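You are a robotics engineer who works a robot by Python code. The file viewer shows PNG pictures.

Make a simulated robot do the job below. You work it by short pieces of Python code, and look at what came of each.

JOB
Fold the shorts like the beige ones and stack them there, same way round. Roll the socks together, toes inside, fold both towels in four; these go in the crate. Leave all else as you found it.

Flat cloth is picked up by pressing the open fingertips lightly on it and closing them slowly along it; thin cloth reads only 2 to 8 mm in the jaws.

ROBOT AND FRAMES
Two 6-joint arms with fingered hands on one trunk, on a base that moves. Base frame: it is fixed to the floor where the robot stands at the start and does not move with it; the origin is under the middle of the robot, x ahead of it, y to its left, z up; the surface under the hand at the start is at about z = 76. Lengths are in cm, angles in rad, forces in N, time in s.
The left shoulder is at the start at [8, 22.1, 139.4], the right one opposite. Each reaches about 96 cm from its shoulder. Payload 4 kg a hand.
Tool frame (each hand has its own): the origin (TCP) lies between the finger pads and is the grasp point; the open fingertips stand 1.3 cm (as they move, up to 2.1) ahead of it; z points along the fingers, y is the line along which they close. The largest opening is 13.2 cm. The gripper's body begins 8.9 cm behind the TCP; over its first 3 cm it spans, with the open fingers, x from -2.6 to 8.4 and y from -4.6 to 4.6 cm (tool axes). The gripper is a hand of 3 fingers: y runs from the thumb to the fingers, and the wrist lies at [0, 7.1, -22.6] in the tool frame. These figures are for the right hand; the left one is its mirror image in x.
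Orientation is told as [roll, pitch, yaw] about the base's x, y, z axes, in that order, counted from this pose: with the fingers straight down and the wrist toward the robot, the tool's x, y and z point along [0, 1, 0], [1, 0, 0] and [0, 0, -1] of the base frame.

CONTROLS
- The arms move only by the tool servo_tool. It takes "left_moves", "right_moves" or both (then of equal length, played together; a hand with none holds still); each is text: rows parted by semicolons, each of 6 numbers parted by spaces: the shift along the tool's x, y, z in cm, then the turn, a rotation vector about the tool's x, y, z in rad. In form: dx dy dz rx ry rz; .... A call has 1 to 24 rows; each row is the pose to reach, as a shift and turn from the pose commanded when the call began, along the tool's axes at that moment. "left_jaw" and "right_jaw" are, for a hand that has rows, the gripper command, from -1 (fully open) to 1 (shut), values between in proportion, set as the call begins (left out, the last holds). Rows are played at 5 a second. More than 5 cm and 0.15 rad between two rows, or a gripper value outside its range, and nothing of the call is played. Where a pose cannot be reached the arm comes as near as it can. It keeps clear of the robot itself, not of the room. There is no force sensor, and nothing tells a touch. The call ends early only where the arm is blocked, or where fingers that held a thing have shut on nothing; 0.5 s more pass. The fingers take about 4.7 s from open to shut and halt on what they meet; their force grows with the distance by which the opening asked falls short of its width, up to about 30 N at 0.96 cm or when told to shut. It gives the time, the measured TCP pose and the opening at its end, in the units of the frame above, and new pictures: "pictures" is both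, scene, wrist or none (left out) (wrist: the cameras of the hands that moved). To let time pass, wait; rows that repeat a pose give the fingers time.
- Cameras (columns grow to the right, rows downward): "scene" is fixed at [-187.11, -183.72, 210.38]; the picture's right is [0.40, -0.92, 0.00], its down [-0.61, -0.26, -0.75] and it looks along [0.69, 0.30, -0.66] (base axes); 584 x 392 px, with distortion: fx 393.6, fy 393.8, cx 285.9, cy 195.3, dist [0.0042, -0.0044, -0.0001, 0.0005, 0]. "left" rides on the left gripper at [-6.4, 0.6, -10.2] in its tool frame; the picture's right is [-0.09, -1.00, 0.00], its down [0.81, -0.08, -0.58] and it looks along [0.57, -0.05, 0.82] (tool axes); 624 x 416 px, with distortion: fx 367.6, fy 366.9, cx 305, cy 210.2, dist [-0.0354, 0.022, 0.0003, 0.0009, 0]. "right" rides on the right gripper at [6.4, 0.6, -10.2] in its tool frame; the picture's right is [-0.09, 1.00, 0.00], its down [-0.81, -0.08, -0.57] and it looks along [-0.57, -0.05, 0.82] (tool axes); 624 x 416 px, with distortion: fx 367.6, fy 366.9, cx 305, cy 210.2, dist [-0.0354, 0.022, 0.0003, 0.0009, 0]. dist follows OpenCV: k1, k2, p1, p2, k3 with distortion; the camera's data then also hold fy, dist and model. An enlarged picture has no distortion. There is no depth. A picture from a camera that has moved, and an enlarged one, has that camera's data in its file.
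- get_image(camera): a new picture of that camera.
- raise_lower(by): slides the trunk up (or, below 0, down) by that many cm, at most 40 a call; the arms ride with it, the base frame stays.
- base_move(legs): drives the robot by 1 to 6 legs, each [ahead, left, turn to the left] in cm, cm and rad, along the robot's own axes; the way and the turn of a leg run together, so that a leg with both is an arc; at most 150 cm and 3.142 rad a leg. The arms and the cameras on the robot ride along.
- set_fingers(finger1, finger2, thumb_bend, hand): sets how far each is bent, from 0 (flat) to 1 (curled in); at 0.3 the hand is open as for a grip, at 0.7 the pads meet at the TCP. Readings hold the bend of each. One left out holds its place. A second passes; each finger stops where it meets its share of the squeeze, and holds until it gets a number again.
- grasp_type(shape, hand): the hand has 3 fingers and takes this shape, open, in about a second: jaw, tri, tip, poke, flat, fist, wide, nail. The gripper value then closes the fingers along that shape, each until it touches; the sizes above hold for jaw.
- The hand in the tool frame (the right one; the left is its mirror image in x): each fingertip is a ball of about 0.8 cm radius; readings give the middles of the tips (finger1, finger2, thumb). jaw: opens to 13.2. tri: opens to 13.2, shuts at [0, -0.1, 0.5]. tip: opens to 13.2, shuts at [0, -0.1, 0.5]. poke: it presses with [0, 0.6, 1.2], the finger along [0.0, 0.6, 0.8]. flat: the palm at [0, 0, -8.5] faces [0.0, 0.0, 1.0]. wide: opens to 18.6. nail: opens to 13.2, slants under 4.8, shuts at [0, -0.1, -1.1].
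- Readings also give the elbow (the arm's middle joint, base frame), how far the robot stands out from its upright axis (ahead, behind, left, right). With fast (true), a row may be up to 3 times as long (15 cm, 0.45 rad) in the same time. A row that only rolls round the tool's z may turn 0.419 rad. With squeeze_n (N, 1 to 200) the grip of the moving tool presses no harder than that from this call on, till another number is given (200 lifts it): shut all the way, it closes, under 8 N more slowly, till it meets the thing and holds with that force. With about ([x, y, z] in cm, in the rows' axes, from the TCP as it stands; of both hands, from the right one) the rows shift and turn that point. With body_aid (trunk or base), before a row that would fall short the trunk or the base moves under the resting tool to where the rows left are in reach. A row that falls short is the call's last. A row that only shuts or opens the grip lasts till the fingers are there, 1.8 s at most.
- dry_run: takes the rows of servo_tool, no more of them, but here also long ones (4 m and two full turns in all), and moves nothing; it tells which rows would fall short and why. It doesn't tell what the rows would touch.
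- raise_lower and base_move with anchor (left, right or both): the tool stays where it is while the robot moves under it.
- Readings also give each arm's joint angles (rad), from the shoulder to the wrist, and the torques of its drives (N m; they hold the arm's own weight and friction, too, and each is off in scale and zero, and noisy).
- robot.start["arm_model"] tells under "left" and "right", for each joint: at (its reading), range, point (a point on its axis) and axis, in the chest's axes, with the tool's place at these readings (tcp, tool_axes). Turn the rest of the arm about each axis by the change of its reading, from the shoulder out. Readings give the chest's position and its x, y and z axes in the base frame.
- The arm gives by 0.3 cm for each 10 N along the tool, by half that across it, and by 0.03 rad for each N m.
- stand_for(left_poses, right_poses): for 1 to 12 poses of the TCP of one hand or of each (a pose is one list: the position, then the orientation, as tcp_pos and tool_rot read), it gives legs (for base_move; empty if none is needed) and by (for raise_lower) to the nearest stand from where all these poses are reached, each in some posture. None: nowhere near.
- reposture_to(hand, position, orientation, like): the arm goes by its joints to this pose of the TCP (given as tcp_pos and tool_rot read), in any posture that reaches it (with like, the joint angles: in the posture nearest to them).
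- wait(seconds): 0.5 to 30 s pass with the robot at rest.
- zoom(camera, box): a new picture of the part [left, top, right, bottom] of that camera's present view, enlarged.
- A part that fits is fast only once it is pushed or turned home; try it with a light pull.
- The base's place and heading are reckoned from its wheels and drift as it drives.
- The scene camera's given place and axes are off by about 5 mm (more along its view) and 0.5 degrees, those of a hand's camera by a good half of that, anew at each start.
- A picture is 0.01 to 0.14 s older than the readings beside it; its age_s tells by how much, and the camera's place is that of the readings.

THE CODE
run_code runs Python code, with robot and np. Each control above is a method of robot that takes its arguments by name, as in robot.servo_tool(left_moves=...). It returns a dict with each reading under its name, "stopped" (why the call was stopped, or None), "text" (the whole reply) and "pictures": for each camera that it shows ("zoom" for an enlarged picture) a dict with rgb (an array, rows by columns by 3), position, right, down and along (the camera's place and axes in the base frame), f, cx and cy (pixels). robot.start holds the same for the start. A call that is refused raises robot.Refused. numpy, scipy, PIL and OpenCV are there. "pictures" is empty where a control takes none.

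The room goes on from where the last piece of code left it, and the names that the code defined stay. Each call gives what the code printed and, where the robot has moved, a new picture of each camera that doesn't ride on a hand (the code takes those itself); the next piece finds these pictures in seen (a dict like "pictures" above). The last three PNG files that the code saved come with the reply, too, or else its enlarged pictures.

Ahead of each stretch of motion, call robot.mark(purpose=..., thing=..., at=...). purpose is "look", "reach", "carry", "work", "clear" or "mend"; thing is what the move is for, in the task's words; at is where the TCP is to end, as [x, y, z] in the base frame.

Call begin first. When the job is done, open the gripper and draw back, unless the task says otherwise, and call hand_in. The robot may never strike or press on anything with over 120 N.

Request:
begin()

```text
The code runs in /workdir/runs/start0.
clock: 0.0
left_tcp_pos: [44.21, 59.29, 80.09]
left_tool_rot: [0.0, 0.0, 0.0]
left_finger_gap: 13.18
left_shape: jaw
left_bend: [0.3, 0.3, 0.3]
left_fingertips: [[-1.26, 7.38, 0.47], [1.17, 7.49, 0.48], [-0.03, -7.48, 0.34]]
left_joint angles: [0.712, 0.56, 0.0, 0.92, -0.478, -1.997, -0.796]
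left_joint torques: [0.7, 19.26, -0.04, 6.8, -0.17, -0.26, -0.14]
left_elbow: [25.5, 37.2, 109.7]
right_tcp_pos: [44.14, -59.23, 80.15]
right_tool_rot: [0.002, 0.003, 0.0]
right_finger_gap: 13.18
right_shape: jaw
right_bend: [0.3, 0.3, 0.3]
right_fingertips: [[1.24, 7.43, 0.52], [-1.14, 7.43, 0.44], [0.0, -7.44, 0.42]]
right_joint angles: [0.714, 0.56, 0.0, 0.923, -0.48, -2.002, -0.799]
right_joint torques: [-0.27, 19.58, -0.23, 5.38, -0.3, -0.46, -0.08]
right_elbow: [25.5, -37.2, 109.6]
trunk travel left (down, up): [-64.7, 19.3]
robot x, y, heading: [-0.13, 0.06, 0.002]
stands out: [58.0, 29.0, 65.0, 65.0]
chest position: [0.36, 0.0, 139.39]
chest axes: [[1.0, 0.0, -0.0026], [0.0, 1.0, 0.0], [0.0026, 0.0, 1.0]]
at 0 s; pictures: scene
```

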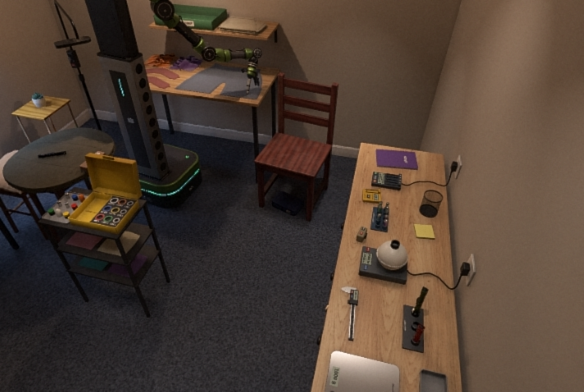

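```python
from PIL import Image
import json
print(robot.start.keys())
print(robot.start['arm_model'])
def save(p,name,scale=1):
    im=Image.fromarray(np.asarray(p['rgb']).astype('uint8'))
    if scale!=1: im=im.resize((int(im.width*scale),int(im.height*scale)),Image.LANCZOS)
    im.save(name)
z=robot.zoom(camera='scene',box=[130,0,290,107])
print(z['pictures'].keys(), {k:v for k,v in z['pictures']['zoom'].items() if k!='rgb'}, z['pictures']['zoom']['rgb'].shape)
save(z['pictures']['zoom'],'z0.png',2)
l=robot.get_image(camera='left'); r=robot.get_image(camera='right')
save(l['pictures']['left'],'l0.png',2); save(r['pictures']['right'],'r0.png',2)
print({k:v for k,v in l['pictures']['left'].items() if k!='rgb'})
```

```text
dict_keys(['stopped', 'text', 'clock', 'left_tcp_pos', 'left_tool_rot', 'left_finger_gap', 'left_shape', 'left_bend', 'left_fingertips', 'left_joint angles', 'left_joint torques', 'left_elbow', 'right_tcp_pos', 'right_tool_rot', 'right_finger_gap', 'right_shape', 'right_bend', 'right_fingertips', 'right_joint angles', 'right_joint torques', 'right_elbow', 'trunk travel left (down, up)', 'robot x, y, heading', 'stands out', 'chest position', 'chest axes', 'pictures', 'arm_model'])
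{'left': {'at': [0.71297, 0.56112, 0.0, 0.91909, -0.47874, -1.99735, -0.79657], 'range': [[-1.8675, 1.8675], [-1.15192, 2.16421], [0.0, 0.0], [0.03491, 2.56563], [-2.86234, 2.86234], [-2.00713, 2.00713], [-3.00197, 3.00197]], 'point': [[7.61, 22.08, 10.39], [7.64, 22.08, 0.03], [12.19, 26.0, -9.48], [25.24, 37.24, -29.65], [33.23, 44.14, -34.4], [50.76, 59.29, -36.46], [46.28, 59.29, -41.85]], 'axis': [[-0.0026, 0.0, 1.0], [0.6541, -0.7564, 0.0017], [0.0, 0.0, 0.0], [0.6541, -0.7564, 0.0017], [-0.7536, -0.6514, 0.0886], [0.5501, -0.6987, -0.4574], [0.6394, 0.0, 0.7689]], 'slides': [False, False, False, False, False, False, False], 'tcp': [43.79, 59.29, -59.06], 'tool_axes': [[-0.0006, 1.0, 0.0004], [1.0, 0.0006, 0.0045], [0.0045, 0.0004, -1.0]]}, 'right': {'at': [0.71314, 0.55973, 0.0, 0.92258, -0.47944, -2.00172, -0.80006], 'range': [[-1.8675, 1.8675], [-1.15192, 2.16421], [0.0, 0.0], [0.03491, 2.56563], [-2.86234, 2.86234], [-2.00713, 2.00713], [-3.00197, 3.00197]], 'point': [[7.61, -22.08, 10.39], [7.64, -22.08, 0.03], [12.18, -25.99, -9.49], [25.21, -37.21, -29.68], [33.21, -44.12, -34.41], [50.74, -59.28, -36.42], [46.25, -59.27, -41.79]], 'axis': [[0.0026, 0.0, -1.0], [-0.6542, -0.7563, -0.0017], [0.0, 0.0, 0.0], [-0.6542, -0.7563, -0.0017], [0.7536, -0.6516, -0.0864], [-0.5508, -0.6977, 0.4581], [-0.6408, 0.0018, -0.7677]], 'slides': [False, False, False, False, False, False, False], 'tcp': [43.72, -59.23, -59.0], 'tool_axes': [[0.0, 1.0, 0.0024], [1.0, 0.0, 0.0025], [0.0025, 0.0024, -1.0]]}}
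dict_keys(['zoom']) {'position': array([-187.11, -183.72,  210.38]), 'right': array([ 0.3967, -0.9179,  0.    ]), 'down': array([-0.6098, -0.2635, -0.7475]), 'along': array([ 0.6861,  0.2965, -0.6643]), 'f': 1436.7, 'cx': 569.0, 'cy': 712.7, 'age_s': 0.072} (391, 584, 3)
{'position': array([44.75, 52.87, 90.28]), 'right': array([-0.9956, -0.0934,  0.001 ]), 'down': array([-0.0758,  0.8141,  0.5758]), 'along': array([-0.0545,  0.5733, -0.8176]), 'f': 367.6, 'cx': 305.0, 'cy': 210.2, 'fy': 366.9, 'dist': array([-0.0354,  0.022 ,  0.0003,  0.0009,  0.    ]), 'model': 'radial', 'age_s': 0.036}
at 0 s; pictures: z0.png, l0.png, r0.png
```

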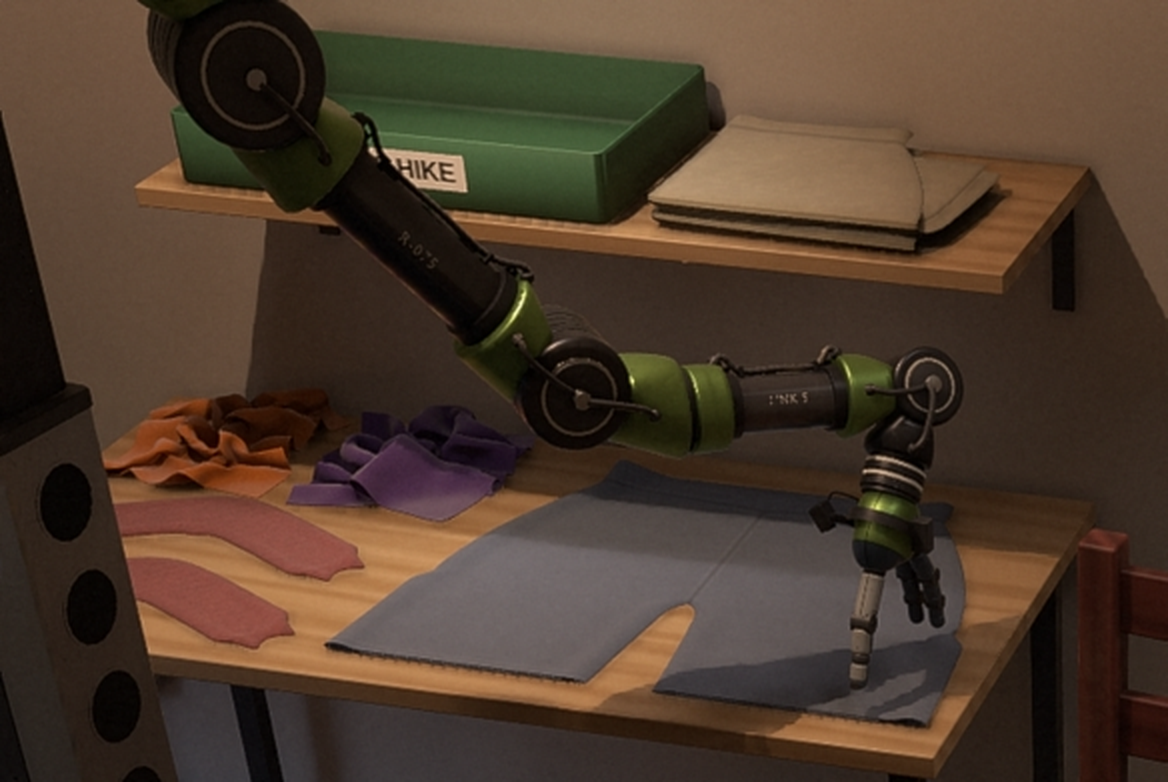

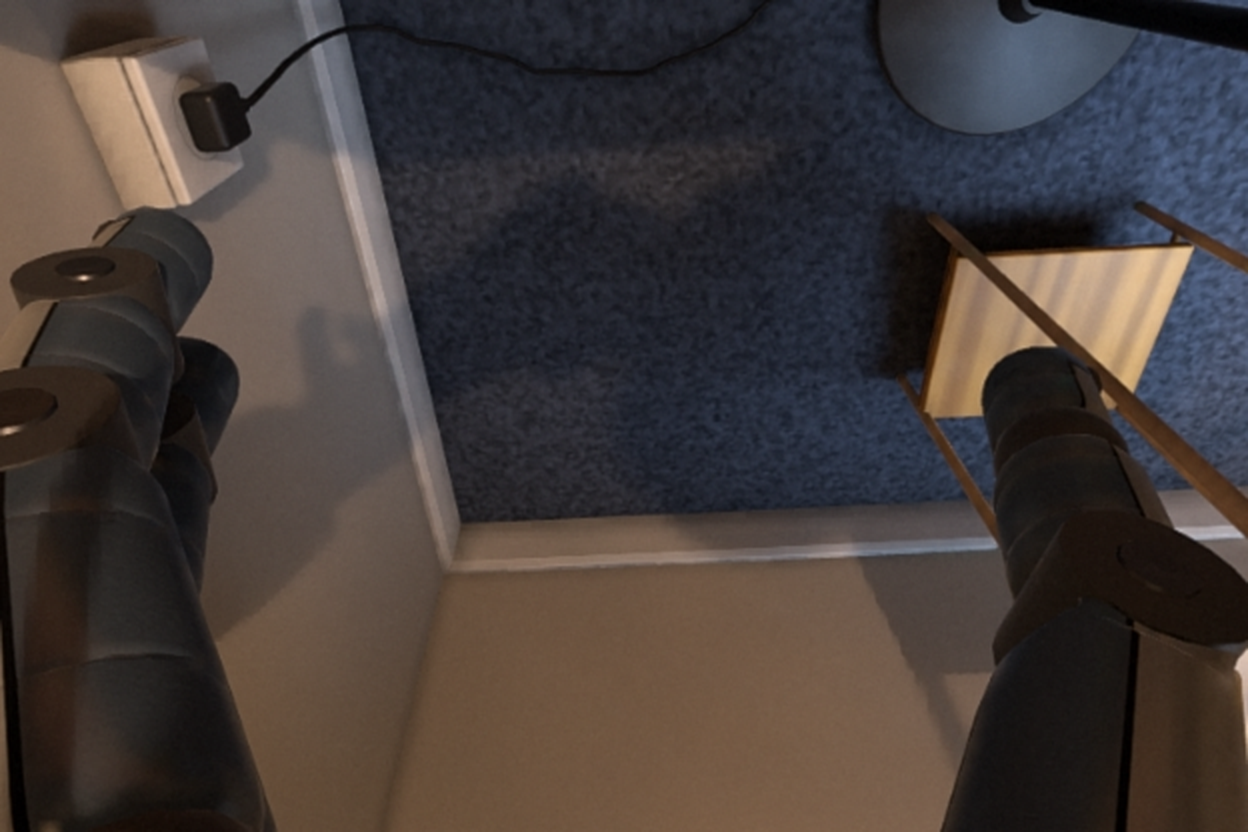

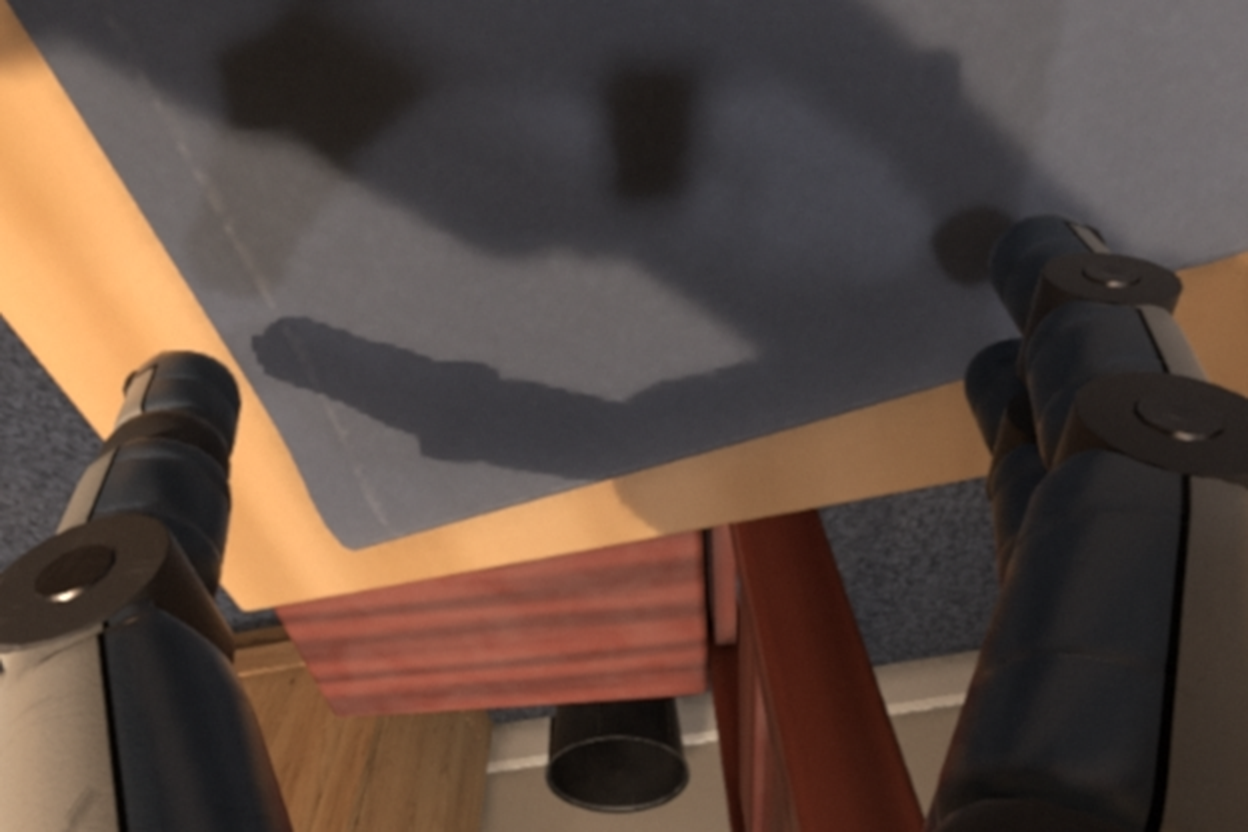

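```python
import cv2
def proj(p,P):
    P=np.atleast_2d(np.array(P,float)); d=P-p['position']
    x=d@p['right']/(d@p['along']); y=d@p['down']/(d@p['along'])
    if 'dist' in p and p['dist'] is not None:
        k1,k2,p1,p2,k3=p['dist']; r2=x*x+y*y; g=1+k1*r2+k2*r2**2+k3*r2**3
        x,y=x*g+2*p1*x*y+p2*(r2+2*x*x), y*g+p1*(r2+2*y*y)+2*p2*x*y
    return np.stack([p['f']*x+p['cx'],p.get('fy',p['f'])*y+p['cy']],1)
def ray(p,u,v):
    x=(u-p['cx'])/p['f']; y=(v-p['cy'])/p.get('fy',p['f'])
    if 'dist' in p and p['dist'] is not None:
        k1,k2,p1,p2,k3=p['dist']; x0,y0=x,y
        for i in range(15):
            r2=x*x+y*y; g=1+k1*r2+k2*r2**2+k3*r2**3
            x=(x0-(2*p1*x*y+p2*(r2+2*x*x)))/g; y=(y0-(p1*(r2+2*y*y)+2*p2*x*y))/g
    d=p['along']+x*p['right']+y*p['down']; return d/np.linalg.norm(d)
def bp(p,u,v,z=76):
    d=ray(p,u,v); t=(z-p['position'][2])/d[2]; return np.round(p['position']+t*d,1)
def tri(obs):
    A=np.zeros((3,3));b=np.zeros(3)
    for p,u,v in obs:
        d=ray(p,u,v);M=np.eye(3)-np.outer(d,d);A+=M;b+=M@p['position']
    X=np.linalg.solve(A,b)
    return np.round(X,2),[round(float(np.linalg.norm(np.cross(X-p['position'],ray(p,u,v)))),2) for p,u,v in obs]
def ortho(p,xr,yr,z=76,s=10,grid=True,name=None,gain=1.0):
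    # top view: up = +x, left = +y
    xs=np.arange(xr[1],xr[0],-1/s); ys=np.arange(yr[1],yr[0],-1/s)
    X,Y=np.meshgrid(xs,ys,indexing='ij')
    P=np.stack([X.ravel(),Y.ravel(),np.full(X.size,z)],1)
    uv=proj(p,P); d=P-p['position']; dep=d@p['along']
    bad=(dep<1)|(np.hypot(d@p['right'],d@p['down'])/np.maximum(dep,1e-3)>1.25)
    uv[bad]=-10
    im=cv2.remap(np.asarray(p['rgb']).astype('uint8'),uv[:,0].reshape(X.shape).astype('float32'),uv[:,1].reshape(X.shape).astype('float32'),cv2.INTER_CUBIC)
    im=np.clip(im*gain,0,255).astype('uint8')
    if grid: im=drawgrid(im,xr,yr,s)
    if name: Image.fromarray(im).save(name)
    return im
def drawgrid(im,xr,yr,s,st=10):
    im=im.copy(); ov=im.copy()
    for x in range(int(np.ceil(xr[0]/st))*st,int(xr[1])+1,st):
        r=int(round((xr[1]-x)*s)); cv2.line(ov,(0,r),(im.shape[1],r),(255,255,0),1)
    for y in range(int(np.ceil(yr[0]/st))*st,int(yr[1])+1,st):
        c=int(round((yr[1]-y)*s)); cv2.line(ov,(c,0),(c,im.shape[0]),(255,255,0),1)
    im=cv2.addWeighted(im,0.7,ov,0.3,0)
    for x in range(int(np.ceil(xr[0]/st))*st,int(xr[1])+1,st):
        r=int(round((xr[1]-x)*s)); cv2.putText(im,str(x),(2,r-2),0,0.45,(255,255,255),1)
    for y in range(int(np.ceil(yr[0]/st))*st,int(yr[1])+1,st):
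        c=int(round((yr[1]-y)*s)); cv2.putText(im,str(y),(c+2,12),0,0.45,(255,255,255),1)
    return im
def zoomp(box,cam='scene'):
    return robot.zoom(camera=cam,box=box)['pictures']['zoom']
Z0=z['pictures']['zoom']
ortho(Z0,(20,110),(-85,55),76,8,name='o0.png',gain=1.5)
zs=zoomp([205,2,285,55]); save(zs,'z1.png',2)
zt=zoomp([135,40,215,93]); save(zt,'z2.png',2)
```

```text
at 0 s; pictures: o0.png, z1.png, z2.png
```

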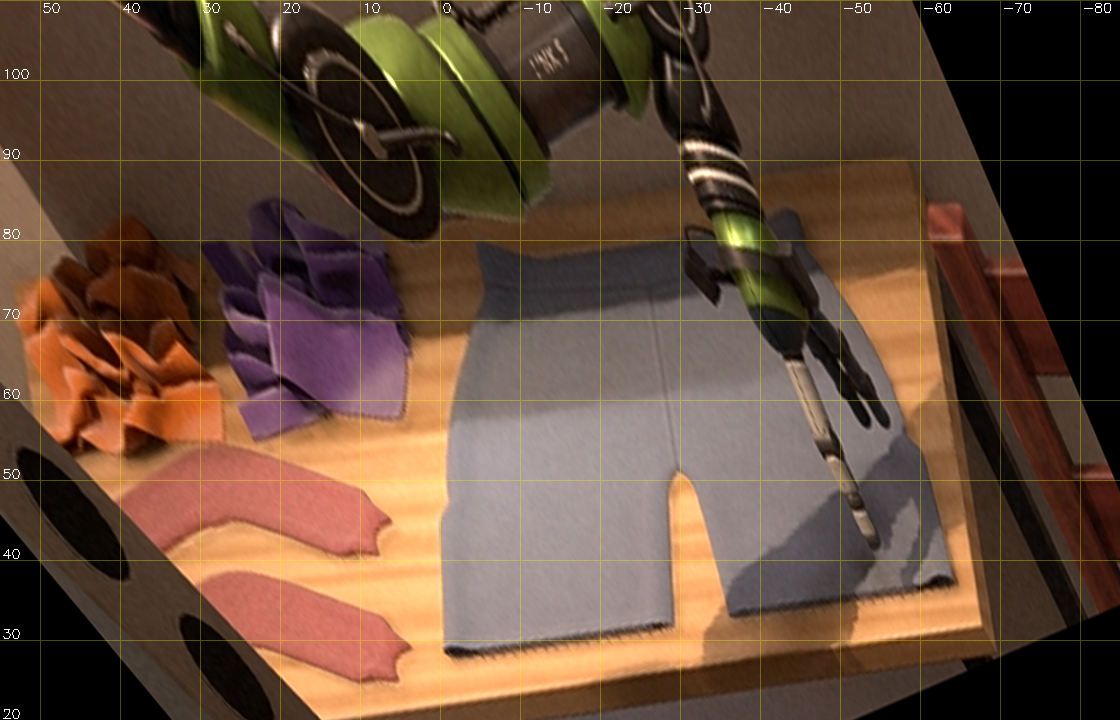

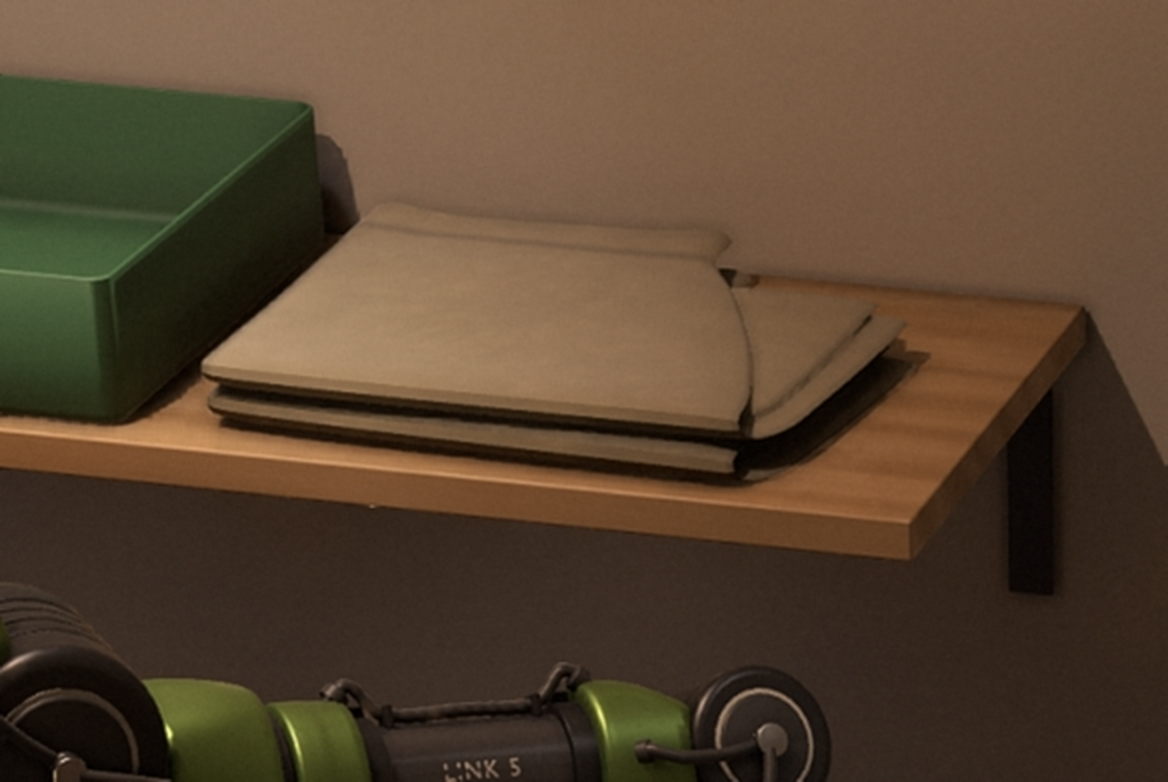

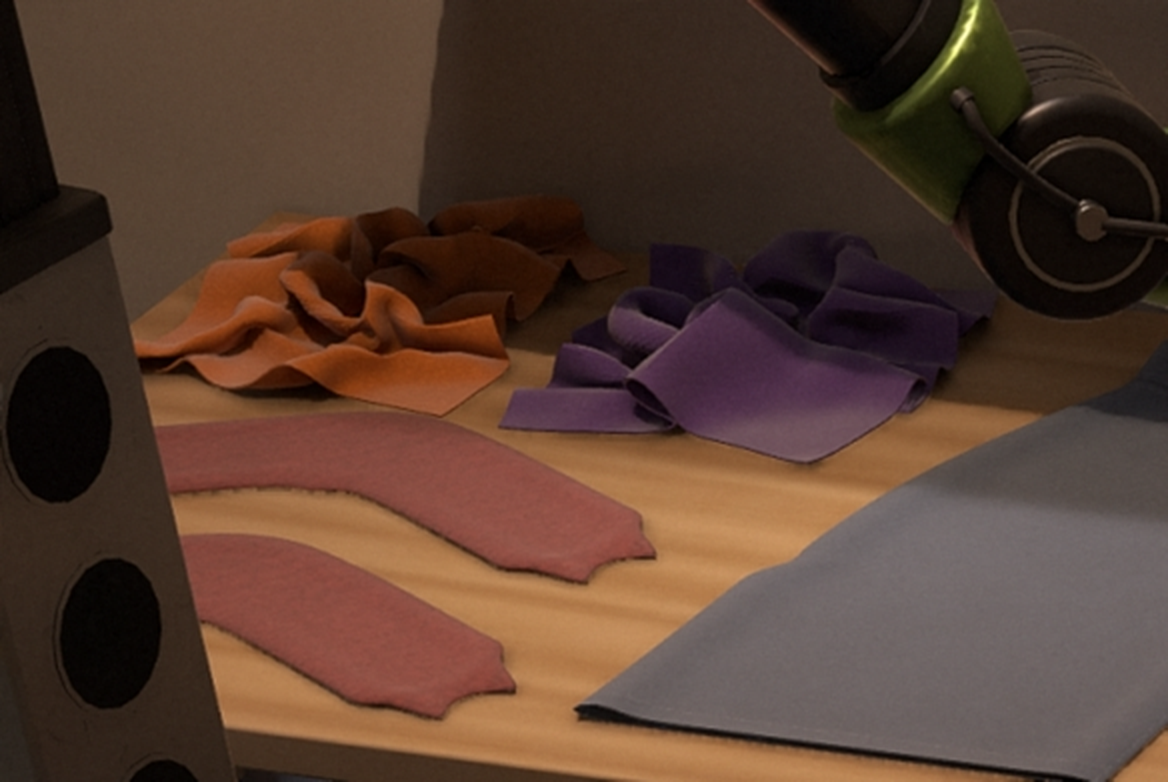

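```python
import time
R0=r['pictures']['right']; L0=l['pictures']['left']
print('corner wrist',bp(R0,246/2,611/2), 'scene',bp(Z0,935/2,762/2))
print('shorts corner wrist',bp(R0,352/2,549/2), 'scene',bp(Z0,929/2,724/2))
print(tri([(R0,246/2,611/2),(Z0,935/2,762/2)]))
print('front edge wrist',bp(R0,0,315/2),bp(R0,100/2,440/2),' right edge',bp(R0,975/2,480/2))
print('back right',bp(Z0,1097/2,503/2),'back left',bp(zt,277/2,211/2))
print('front', bp(Z0,152/2,658/2))
# wall from left cam (floor line)
print('floor line',bp(L0,462/2,523/2,0),bp(L0,345/2,10/2,0),bp(L0,1000/2,503/2,0))
for zz in (105,110,115,120,125):
    print(zz,[bp(Z0,u/2,v/2,zz) for u,v in [(1091,168),(1003,278),(136,186)]])
def avgzoom(box,n=4,cam='scene'):
    ps=[zoomp(box,cam) for i in range(n)]
    p=dict(ps[0]); p['rgb']=np.mean([q['rgb'].astype(float) for q in ps],0); return p
def gam(p,g=0.65,k=1.0):
    q=dict(p); q['rgb']=np.clip(255*(k*np.asarray(p['rgb'],float)/255)**g,0,255); return q
zb=avgzoom([215,8,275,48]); save(gam(zb),'z1.png',2)
zc=avgzoom([140,0,237,65]); save(gam(zc),'z2.png',2)
zd=avgzoom([0,0,330,221],2); save(gam(zd),'z3.png',2)
```

```text
corner wrist [ 32.5 -68.7  76. ] scene [ 31.2 -68.3  76. ]
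shorts corner wrist [ 36.4 -66.5  76. ] scene [ 37.7 -64.5  76. ]
(array([ 32.13, -68.39,  75.77]), [0.5, 0.5])
front edge wrist [ 30.7 -58.8  76. ] [ 31.2 -62.3  76. ]  right edge [ 52.8 -65.5  76. ]
back right [ 90.4 -58.9  76. ] back left [74.5 53.1 76. ]
front [19.  13.5 76. ]
floor line [ 61.4 139.4   0. ] [72.5 64.4  0. ] [-26.7 126.8   0. ]
105 [array([108.7, -50.3, 105. ]), array([ 75.3, -55.6, 105. ]), array([ 62.8,  41.4, 105. ])]
110 [array([ 94.6, -56.7, 110. ]), array([ 62.9, -61.7, 110. ]), array([ 51. ,  30.7, 110. ])]
115 [array([ 80.6, -63. , 115. ]), array([ 50.4, -67.7, 115. ]), array([ 39.1,  20. , 115. ])]
120 [array([ 66.6, -69.3, 120. ]), array([ 38. , -73.8, 120. ]), array([ 27.2,   9.3, 120. ])]
125 [array([ 52.5, -75.6, 125. ]), array([ 25.5, -79.9, 125. ]), array([ 15.4,  -1.3, 125. ])]
at 0 s; pictures: z1.png, z2.png, z3.png
```

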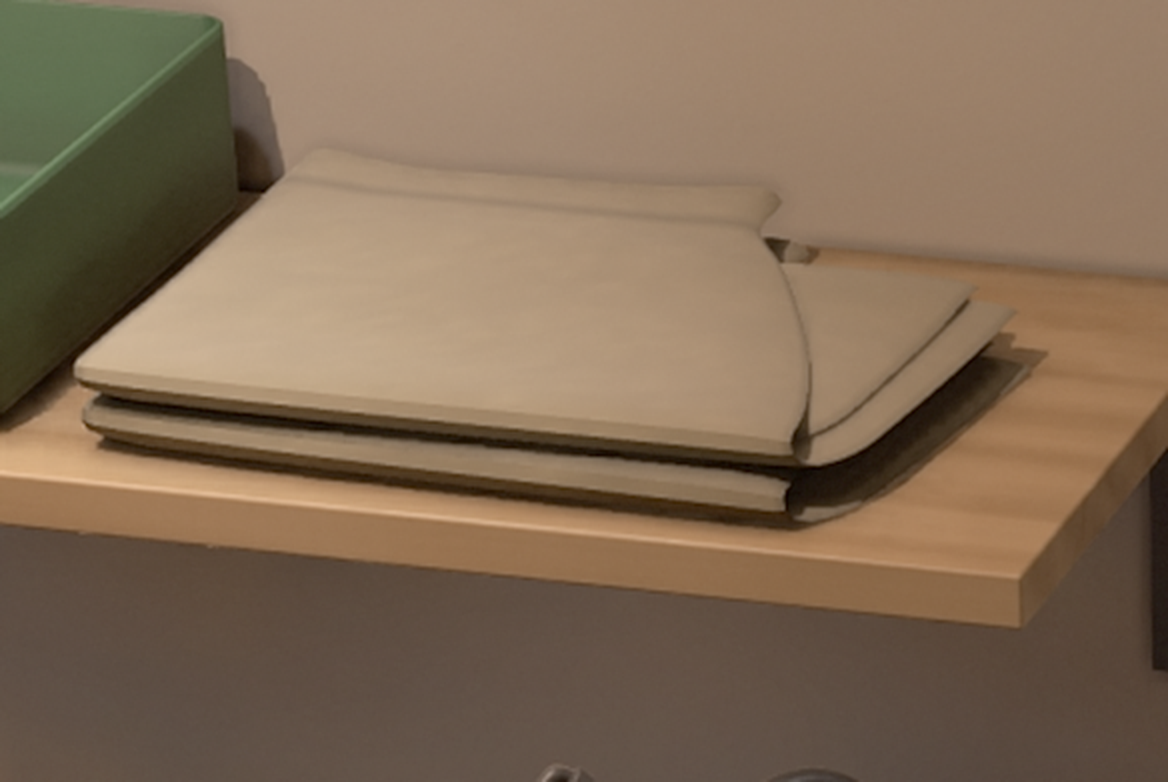

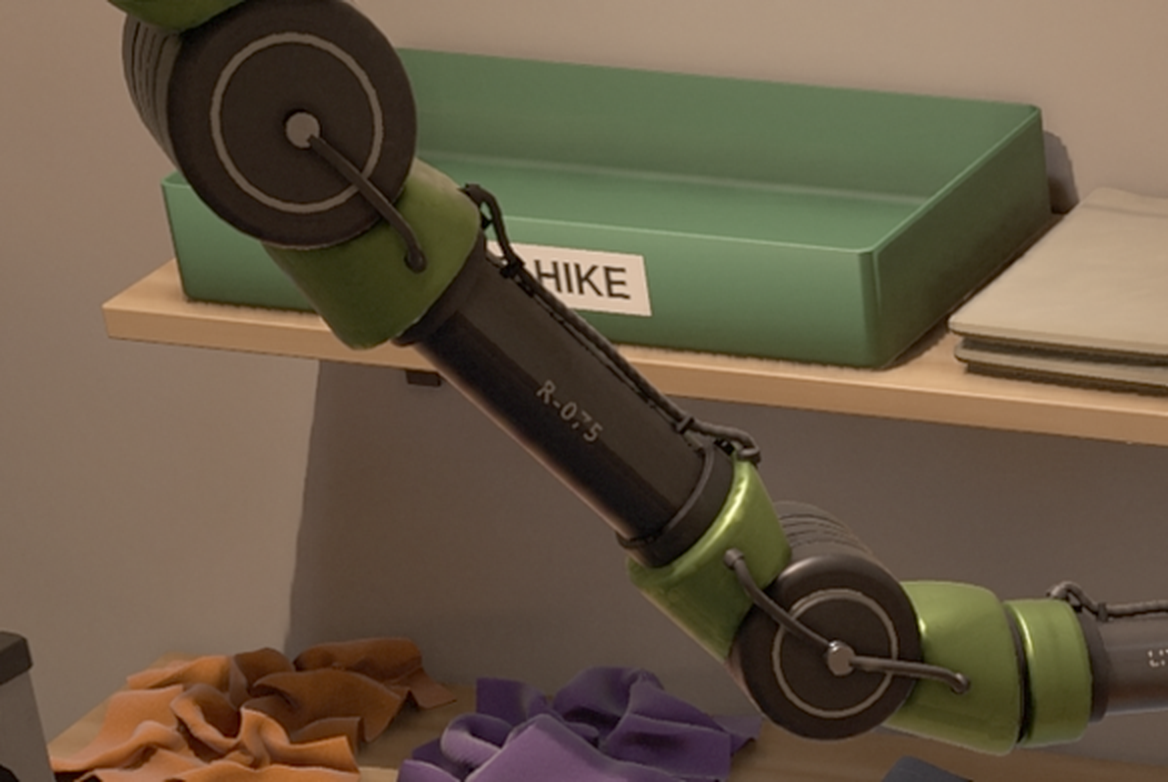

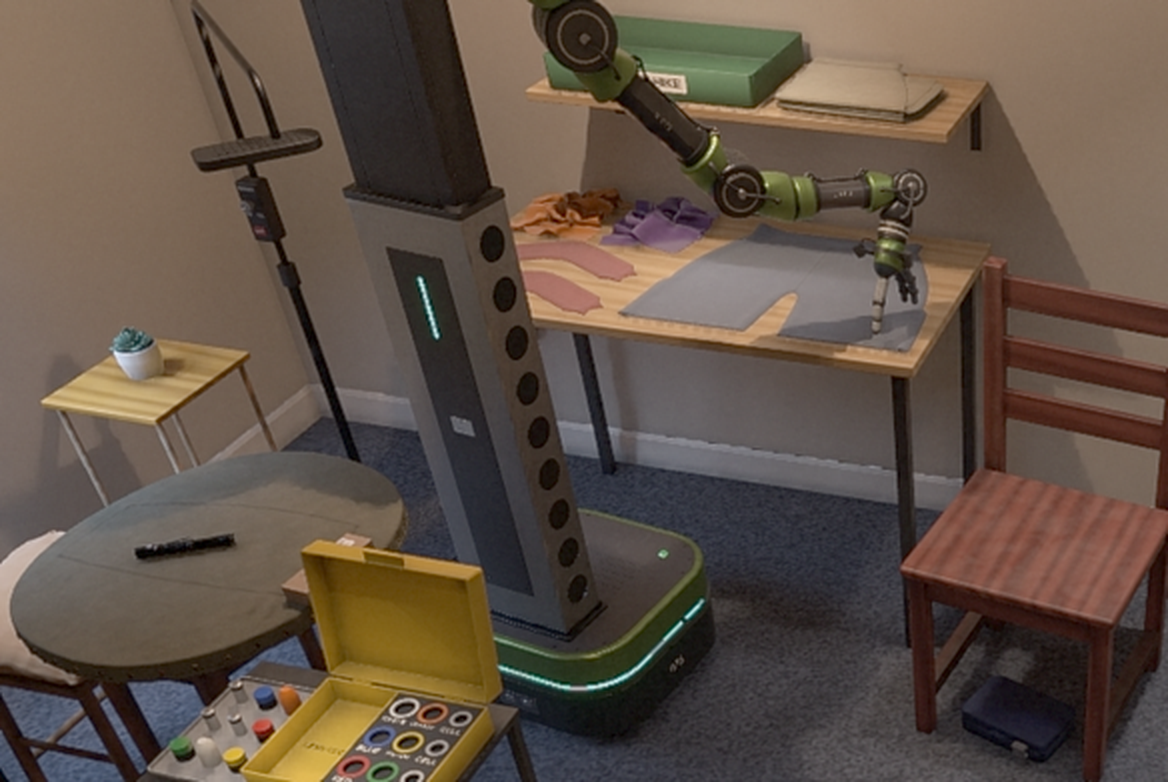

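```python
TH=0.15
def Rz(a): return np.array([[np.cos(a),-np.sin(a),0],[np.sin(a),np.cos(a),0],[0,0,1]])
def Ry(a): return np.array([[np.cos(a),0,np.sin(a)],[0,1,0],[-np.sin(a),0,np.cos(a)]])
def Rx(a): return np.array([[1,0,0],[0,np.cos(a),-np.sin(a)],[0,np.sin(a),np.cos(a)]])
RT=Rz(TH)
def toT(p):
    q=dict(p)
    for k in('position','right','down','along'): q[k]=RT.T@np.array(p[k],float)
    return q
Z0t,zbt,zct,ztt,zdt=[toT(p) for p in (Z0,zb,zc,zt,zd)]
print('table', [bp(Z0t,u/2,v/2) for u,v in [(935,762),(1097,503),(152,658)]], bp(ztt,277/2,211/2), bp(ztt,133/2,322/2), bp(toT(R0),123,305.5))
for zz in (110,111,112):
    print('shelf',zz,[bp(Z0t,u/2,v/2,zz) for u,v in [(1091,168),(1003,278),(136,186)]])
# thickness of the shelf, heights by vertical lines
def vert(p,top,bot,ztop):
    A=bp(p,top[0]/2,top[1]/2,ztop); d=ray(p,bot[0]/2,bot[1]/2); t=np.linalg.norm((A-p['position'])[:2])/np.linalg.norm(d[:2]); return A,np.round(p['position']+t*d,1)
print('shelf thick',vert(zbt,(1020,576),(1020,627),111))
print('crate',vert(zct,(875,367),(866,252),111), vert(zct,(185,300),(163,181),111))
print('crate top back', bp(zct,1040/2,106/2,119))
print('stack front', vert(zbt,(790,522),(795,440),111), vert(zbt,(95,438),(78,365),111))
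for zz in (115,116):
    print(zz,[bp(zbt,u/2,v/2,zz) for u,v in [(78,365),(795,440),(318,150),(780,190),(760,232),(808,350)]])
print('legs',bp(zbt,978/2,287/2,114.3),bp(zbt,1018/2,313/2,113.6),bp(zbt,1046/2,353/2,111.5))
ortho(gam(zbt,1),(45,90),(-75,-25),115.3,20,name='o1.png')
ortho(gam(Z0t),(15,90),(-80,50),76.5,9,name='o0.png')
ortho(zdt,(-100,100),(-130,130),0,4,name='o2.png')
```

```text
table [array([ 20.6, -72.2,  76. ]), array([ 80.5, -71.7,  76. ]), array([20.8, 10.5, 76. ])] [81.5 41.3 76. ] [65.1 41.3 76. ] [ 21.9 -72.8  76. ]
shelf 110 [array([ 85.1, -70.2, 110. ]), array([ 52.9, -70.4, 110. ]), array([ 55. ,  22.7, 110. ])]
shelf 111 [array([ 82.1, -71. , 111. ]), array([ 50.3, -71.2, 111. ]), array([ 52.3,  21. , 111. ])]
shelf 112 [array([ 79.2, -71.8, 112. ]), array([ 47.7, -72. , 112. ]), array([ 49.6,  19.2, 112. ])]
shelf thick (array([ 51.1, -70.9, 111. ]), array([ 51.1, -70.9, 109.2]))
crate (array([ 54.3, -29. , 111. ]), array([ 54.4, -29.2, 117.6])) (array([ 54.4,  16.6, 111. ]), array([ 54.5,  16.5, 117.9]))
crate top back [ 78.3 -31.  119. ]
stack front (array([ 54.1, -61.4, 111. ]), array([ 54.2, -61.7, 113.9])) (array([ 55.7, -33.9, 111. ]), array([ 55.6, -33.6, 113.6]))
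115 [array([ 51.8, -35.3, 115. ]), array([ 51.1, -62.8, 115. ]), array([ 76.6, -35.2, 115. ]), array([ 76.7, -53.8, 115. ]), array([ 71.9, -54.6, 115. ]), array([ 60. , -60.3, 115. ])]
116 [array([ 49. , -36.6, 116. ]), array([ 48.3, -63.7, 116. ]), array([ 73.6, -36.4, 116. ]), array([ 73.6, -54.9, 116. ]), array([ 68.9, -55.6, 116. ]), array([ 57.2, -61.3, 116. ])]
legs [ 70.2 -63.7 114.3] [ 69.9 -65.3 113.6] [ 72.  -65.7 111.5]
at 0 s; pictures: o1.png, o0.png, o2.png
```

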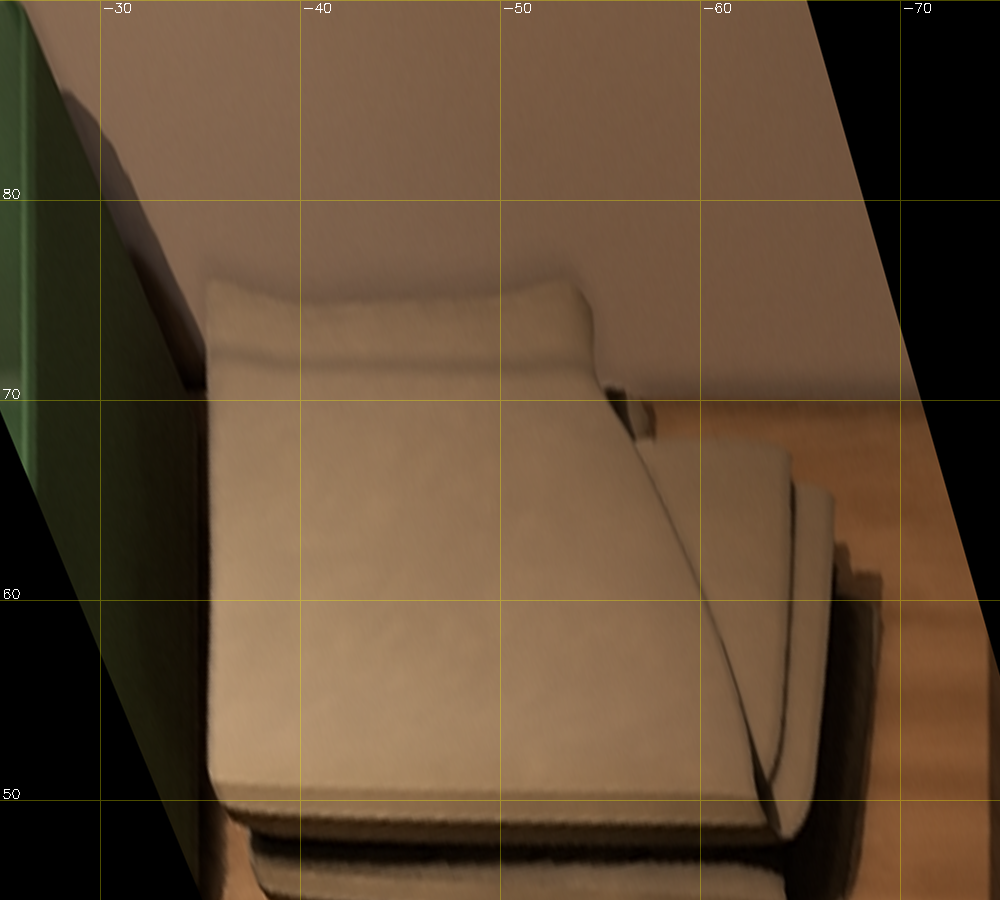

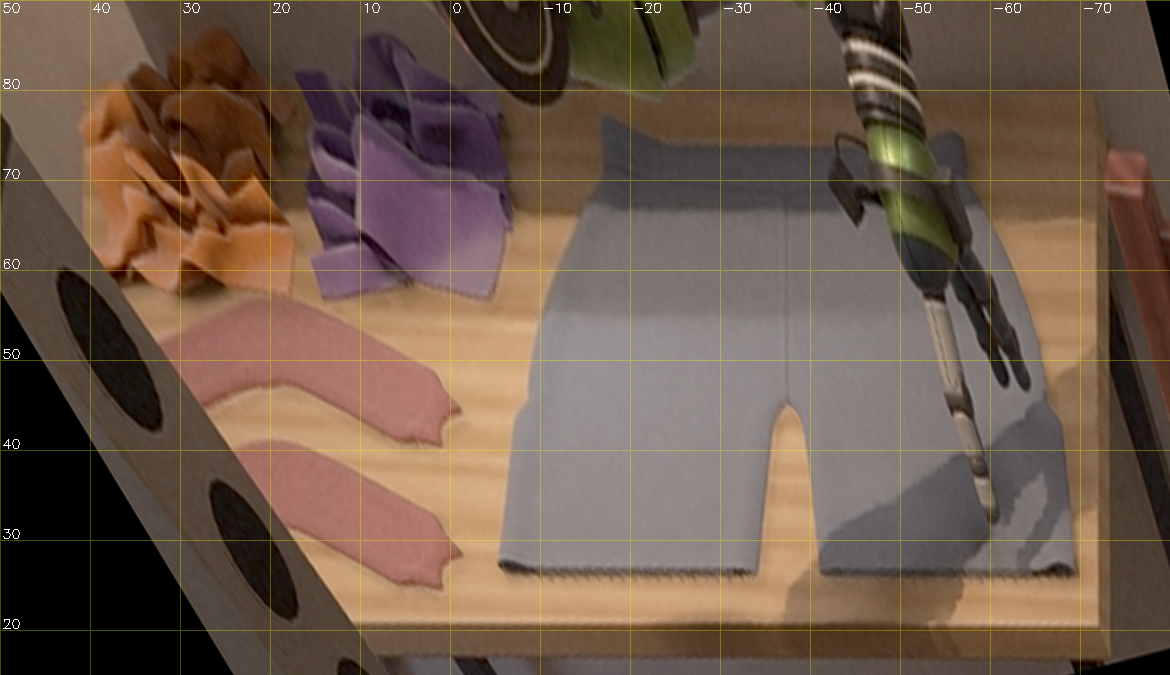

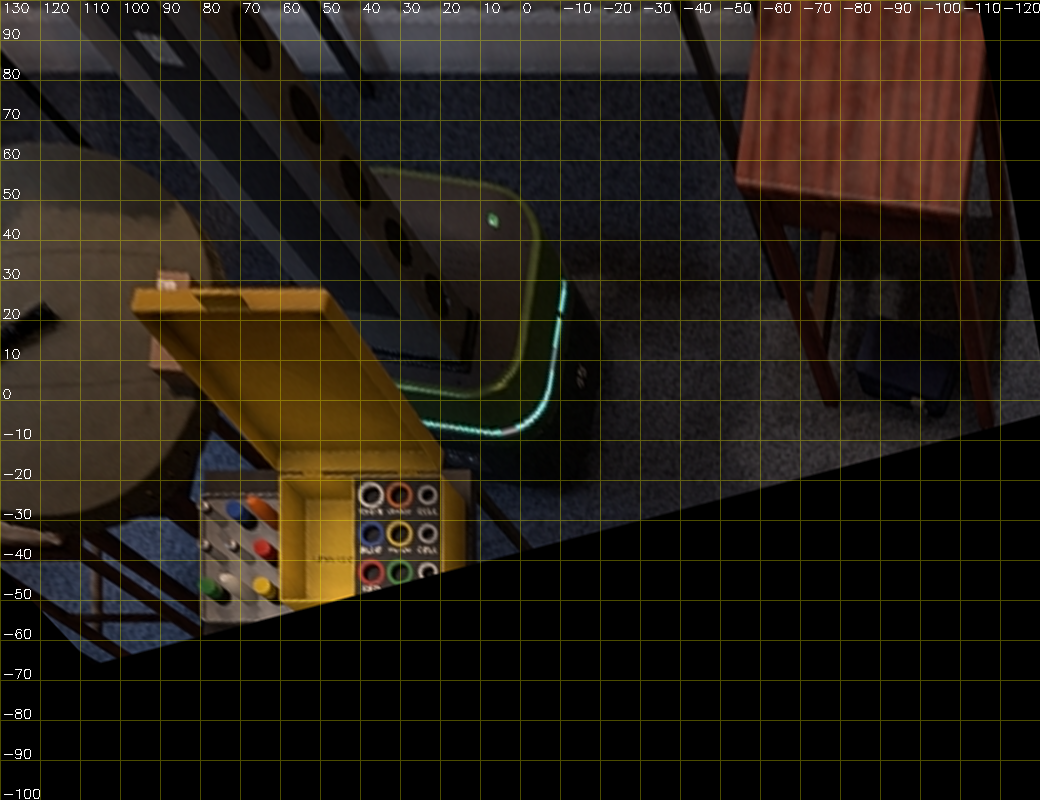

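```python
from scipy.spatial.transform import Rotation as Rot
from scipy.optimize import least_squares
S0=toT(robot.start['pictures']['scene'])
print('cart legs',[bp(S0,u,v,0) for u,v in [(87,297),(148,314),(168,277)]],'chair',[bp(S0,u,v,0) for u,v in [(262,206),(309,220)]])
print('round table rim',[bp(S0,u,v,72) for u,v in [(115,145),(100,131),(113,158),(75,128)]])
print('table leg',bp(zdt,908/2,643/2,0),bp(zdt,608/2,472/2,0),'lamp',bp(toT(L0),1020/2,10/2,3))
print('chair back top', bp(Z0t,1103/2,535/2,88), bp(Z0t,1103/2,535/2,80))
AM=robot.start['arm_model']
R0T=np.array([[0,1,0],[1,0,0],[0,0,-1.]]).T
def rpy2R(r): return Rz(r[2])@Ry(r[1])@Rx(r[0])@R0T
def R2rpy(R): return Rot.from_matrix(R@R0T.T).as_euler('xyz')
JI=[0,1,3,4,5,6]
def rodr(a,t):
    K=np.array([[0,-a[2],a[1]],[a[2],0,-a[0]],[-a[1],a[0],0]]); return np.eye(3)+np.sin(t)*K+(1-np.cos(t))*K@K
MD={}
for h in('left','right'):
    m=AM[h]; ax=np.array(m['axis'])[JI]; ax/=np.linalg.norm(ax,axis=1)[:,None]
    Rt=np.array(m['tool_axes']).T; U,_,V=np.linalg.svd(Rt)
    MD[h]=dict(at=np.array(m['at'])[JI],rng=np.array(m['range'])[JI],pt=np.array(m['point'])[JI],ax=ax,tcp=np.array(m['tcp']),R=U@V)
def fk(h,q,full=False):
    m=MD[h]; R=np.eye(3); t=np.zeros(3); pts=[];axs=[]
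    for i in range(6):
        pts.append(R@m['pt'][i]+t); axs.append(R@m['ax'][i])
        Ri=rodr(m['ax'][i],q[i]-m['at'][i]); ti=m['pt'][i]-Ri@m['pt'][i]
        t=R@ti+t; R=R@Ri
    p=R@m['tcp']+t
    return (p,R@m['R'],np.array(pts),np.array(axs)) if full else (p,R@m['R'])
def ik(h,p,R,q0,it=40):
    m=MD[h]; q=np.array(q0,float)
    for k in range(it):
        pp,RR,pts,axs=fk(h,q,True)
        e=np.r_[p-pp,20*Rot.from_matrix(R@RR.T).as_rotvec()]
        if np.linalg.norm(e)<0.02: break
        J=np.vstack([np.cross(axs,pp-pts).T,20*axs.T])
        dq=J.T@np.linalg.solve(J@J.T+0.3*np.eye(6),e)
        dq*=min(1,0.5/np.abs(dq).max())
        q=np.clip(q+dq,m['rng'][:,0],m['rng'][:,1])
    return q,np.linalg.norm(e)
for h in MD:
    p,R,pts,axs=fk(h,MD[h]['at'],True); print(h,p,pts,np.linalg.norm(np.diff(pts,axis=0),axis=1), (pts[4]-p)@R, axs[5]@R)
print(robot.start['text'])
```

```text
cart legs [array([-107.4,    2.3,    0. ]), array([-108.5,  -40.6,   -0. ]), array([-80.7, -39.4,  -0. ])] chair [array([ -0.5, -78.5,   0. ]), array([  -6.2, -117.2,    0. ])]
round table rim [array([-43.7,   0.1,  72. ]), array([-32. ,  18.5,  72. ]), array([-55.9,  -6.5,  72. ]), array([-33. ,  36.5,  72. ])]
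table leg [ 26.7 -65.2   0. ] [76.  37.8  0. ] lamp [ 9.5 56.6  3. ]
chair back top [ 47.4 -81.6  88. ] [ 64.4 -76.9  80. ]
left [ 43.79  59.29 -59.06] [[ 7.610e+00  2.208e+01  1.039e+01]
 [ 7.640e+00  2.208e+01  3.000e-02]
 [ 2.524e+01  3.724e+01 -2.965e+01]
 [ 3.323e+01  4.414e+01 -3.440e+01]
 [ 5.076e+01  5.929e+01 -3.646e+01]
 [ 4.628e+01  5.929e+01 -4.185e+01]] [10.36004344 37.68936189 11.57638113 23.26084693  7.00874454] [ 4.82116712e-03  7.07162983e+00 -2.25684055e+01] [-7.76911227e-05  6.42840799e-01 -7.65999805e-01]
right [ 43.72 -59.23 -59.  ] [[ 7.610e+00 -2.208e+01  1.039e+01]
 [ 7.640e+00 -2.208e+01  3.000e-02]
 [ 2.521e+01 -3.721e+01 -2.968e+01]
 [ 3.321e+01 -4.412e+01 -3.441e+01]
 [ 5.074e+01 -5.928e+01 -3.642e+01]
 [ 4.625e+01 -5.927e+01 -4.179e+01]] [10.36004344 37.68694602 11.58106213 23.26298777  6.99979285] [ 4.17075877e-03  7.07642787e+00 -2.25624345e+01] [-4.05519163e-05 -6.42720079e-01  7.66101102e-01]
clock: 0.0
left_tcp_pos: [44.21, 59.29, 80.09]
left_tool_rot: [0.0, 0.0, 0.0]
left_finger_gap: 13.18
left_shape: jaw
left_bend: [0.3, 0.3, 0.3]
left_fingertips: [[-1.26, 7.38, 0.47], [1.17, 7.49, 0.48], [-0.03, -7.48, 0.34]]
left_joint angles: [0.712, 0.56, 0.0, 0.92, -0.478, -1.997, -0.796]
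left_joint torques: [0.7, 19.26, -0.04, 6.8, -0.17, -0.26, -0.14]
left_elbow: [25.5, 37.2, 109.7]
right_tcp_pos: [44.14, -59.23, 80.15]
right_tool_rot: [0.002, 0.003, 0.0]
right_finger_gap: 13.18
right_shape: jaw
right_bend: [0.3, 0.3, 0.3]
right_fingertips: [[1.24, 7.43, 0.52], [-1.14, 7.43, 0.44], [0.0, -7.44, 0.42]]
right_joint angles: [0.714, 0.56, 0.0, 0.923, -0.48, -2.002, -0.799]
right_joint torques: [-0.27, 19.58, -0.23, 5.38, -0.3, -0.46, -0.08]
right_elbow: [25.5, -37.2, 109.6]
trunk travel left (down, up): [-64.7, 19.3]
robot x, y, heading: [-0.13, 0.06, 0.002]
stands out: [58.0, 29.0, 65.0, 65.0]
chest position: [0.36, 0.0, 139.39]
chest axes: [[1.0, 0.0, -0.0026], [0.0, 1.0, 0.0], [0.0026, 0.0, 1.0]]
at 0 s; pictures: none, as the robot has not moved
```

```python
# lamp pole
L0t=toT(L0)
for (u,v) in [(355,460),(287,275),(255,200),(192,155),(320,135),(195,5),(270,120)]:
    d=ray(zdt,u/2,v/2); c=zdt['position']; t=((np.array([9.5,56.6])-c[:2])@d[:2])/(d[:2]@d[:2]); print((u,v),np.round(c+t*d,1))
print('lamp disc',[bp(L0t,u/2,v/2,1) for u,v in [(880,30),(980,133),(1135,40)]])
print('col', [bp(zdt,u/2,v/2,25) for u,v in [(565,632),(597,605)]], [bp(zdt,u/2,v/2,25) for u,v in [(700,550),(600,665),(580,513)]])
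print(bp(zdt,1003/2,262/2,88),bp(zdt,1003/2,262/2,92))
```

```text
(355, 460) [ 9.  57.1 41.6]
(287, 275) [ 9.  57.2 85.5]
(255, 200) [  8.4  57.7 101.2]
(192, 155) [  2.9  63.1 111.4]
(320, 135) [ 18.4  46.3 111.3]
(195, 5) [  9.7  56.4 136.5]
(270, 120) [ 13.4  52.3 115.3]
lamp disc [array([23.3, 58. ,  1. ]), array([ 9.9, 69.6,  1. ]), array([-4.8, 60.5,  1. ])]
col [array([-16.7,  -4.8,  25. ]), array([-6.6, -7. , 25. ])] [array([ 17.6, -20.1,  25. ]), array([-24.5, -16.9,  25. ]), array([24.1, 13.2, 25. ])]
[ 46.7 -83.5  88. ] [ 38.2 -85.8  92. ]
at 0 s; pictures: none, as the robot has not moved
```

```python
# all planning in table frame T (u,v,z)
BOX={'shelf':([50.5,-71.5,108.8],[83,21,111.3]),'crate':([54,-29.5,111],[82,17,118]),'stack':([54,-66,111],[79,-34,114.5]),
     'wall':([82,-200,0],[100,200,250]),'table':([21.7,-72.6,72],[82,41.4,76]),'chair':([35,-120,0],[52,-79,93]),
     'lamp':([-6,44,95],[22,70,140]),'brR':([58,-70,100],[82,-66,109]),'brL':([58,14,100],[82,20,109])}
def segpts(a,b,n=8): return a+np.linspace(0,1,n)[:,None]*(b-a)
def chestT(st):  # st=(u,v,heading in T,chest z)
    return Rz(st[2]), np.array([st[0],st[1],st[3]])+Rz(st[2])@np.array([0.45,0,0])
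def spheres(h,q,st):
    Rc,tc=chestT(st); p,R,pts,axs=fk(h,q,True); sx=-1 if h=='left' else 1
    P=[segpts(pts[1],pts[2],7),segpts(pts[2],pts[4],9)[1:],segpts(pts[4],p+R@np.array([0,0,-10.5]),5)[1:],
       np.array([p+R@np.array([sx*6.4,0.6,-10.8]),p+R@np.array([0,3,-6]),p+R@np.array([0,-3,-6])])]
    r=np.r_[[7,6,5,4.5,4.5,5,6.5],[5.5,4.5,4,3.7,3.5,3.5,3.5,4.5],[4,4,4.3,4.6],[2.6,2.5,2.5]]
    return np.vstack(P)@Rc.T+tc,r
def boxd(P,b):
    lo,hi=np.array(b[0]),np.array(b[1]); d=np.maximum(lo-P,P-hi); return np.linalg.norm(np.maximum(d,0),axis=1)+np.minimum(d.max(1),0)
def envclear(P,r,skip=()):
    best=(99,None)
    for k,b in BOX.items():
        if k in skip: continue
        d=boxd(P,b)-r
        if k in('table','stack','crate'): d=d[:-2]+ (1.5 if k=='table' else 0)
        i=d.argmin()
        if d[i]<best[0]: best=(round(float(d[i]),1),(k,int(i)))
    return best
def armarm(A,B): 
    return float((np.linalg.norm(A[0][:,None]-B[0][None],axis=2)-A[1][:,None]-B[1][None]).min())
def ikT(h,p,R,st,q0):
    Rc,tc=chestT(st); return ik(h,Rc.T@(np.array(p,float)-tc),Rc.T@R,q0)
def jm(h,q):
    rg=MD[h]['rng']; return float(np.minimum(q-rg[:,0],rg[:,1]-q).min())
def ik_all(h,p,R,st):
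    # analytic-like: position part by plane geometry, wrist by two seeds
    Rc,tc=chestT(st); pc=Rc.T@(np.array(p,float)-tc); Rr=Rc.T@R; out=[]
    for s in ([0.2,0.8,1.2,0,-1.2,0],[0.2,0.8,1.2,1.5,-1.2,1.5],[0.2,0.8,1.2,-1.5,-1.2,-1.5],[0.2,0.8,1.2,1.5,-1.2,-1.5],[0.2,0.8,1.2,-1.5,-1.2,1.5],[0.2,0.8,1.2,0,1.2,0],[0.2,0.8,1.2,2,1.2,0],[0.2,0.8,1.2,-2,1.2,0]):
        q,e=ik(h,pc,Rr,s,60)
        if e<0.1 and not any(np.abs(q-o).max()<0.05 for o in out): out.append(q)
    return out
def ori(yaw,tilt=0,lean=0):
    # yaw: direction thumb->fingers from +u; tilt: about the closing line (tool y); lean: about tool x
    return Rz(yaw)@R0T@Ry(tilt)@Rx(lean)
t0=time.time()
for yaw in (0,np.pi/2,-np.pi/2,np.pi):
  for h,p in(('left',(71.5,-18,77.5)),('left',(71.5,-56,77.5)),('right',(31,-6,77.5)),('right',(31,-68,77.5))):
    st=(0,-30,-0.15,125)
    print(round(yaw,2),h,p,[(np.round(q,2).tolist(),envclear(*spheres(h,q,st))) for q in ik_all(h,p,ori(yaw),st)])
print(time.time()-t0)
```

```text
0 left (71.5, -18, 77.5) []
0 left (71.5, -56, 77.5) []
0 right (31, -6, 77.5) []
0 right (31, -68, 77.5) []
1.57 left (71.5, -18, 77.5) [([0.12, 0.65, 1.1, 0.7, -1.69, 1.71], (1.5, ('wall', 19))), ([0.12, 0.65, 1.1, -2.44, 1.69, -1.43], (1.5, ('wall', 19)))]
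1.57 left (71.5, -56, 77.5) []
1.57 right (31, -6, 77.5) []
1.57 right (31, -68, 77.5) [([0.14, -0.23, 2.28, -0.68, -1.76, -2.1], (6.4, ('chair', 21))), ([0.14, -0.23, 2.28, 2.46, 1.76, 1.05], (6.4, ('chair', 21)))]
-1.57 left (71.5, -18, 77.5) [([-0.11, 0.73, 0.97, -0.7, -1.83, -1.45], (4.2, ('shelf', 14))), ([-0.11, 0.73, 0.97, 2.44, 1.83, 1.69], (4.2, ('shelf', 14)))]
-1.57 left (71.5, -56, 77.5) []
-1.57 right (31, -6, 77.5) [([-1.14, 0.3, 1.66, 0.37, -1.37, 2.6], (8.9, ('table', 18))), ([-1.14, 0.3, 1.66, -2.77, 1.37, -0.54], (8.9, ('table', 18)))]
-1.57 right (31, -68, 77.5) []
3.14 left (71.5, -18, 77.5) [([-0.01, 0.46, 1.42, -0.11, -1.19, -2.98], (4.2, ('shelf', 14)))]
3.14 left (71.5, -56, 77.5) []
3.14 right (31, -6, 77.5) [([-1.33, 0.38, 1.55, -0.64, -1.61, -2.09], (8.9, ('table', 18))), ([-1.33, 0.38, 1.55, 2.51, 1.61, 1.05], (8.9, ('table', 18)))]
3.14 right (31, -68, 77.5) [([0.51, -0.32, 2.35, 0.41, -1.46, 2.55], (3.9, ('chair', 19))), ([0.51, -0.32, 2.35, -2.73, 1.46, -0.59], (3.9, ('chair', 19)))]
2.03332257270813
at 0 s; pictures: none, as the robot has not moved
```

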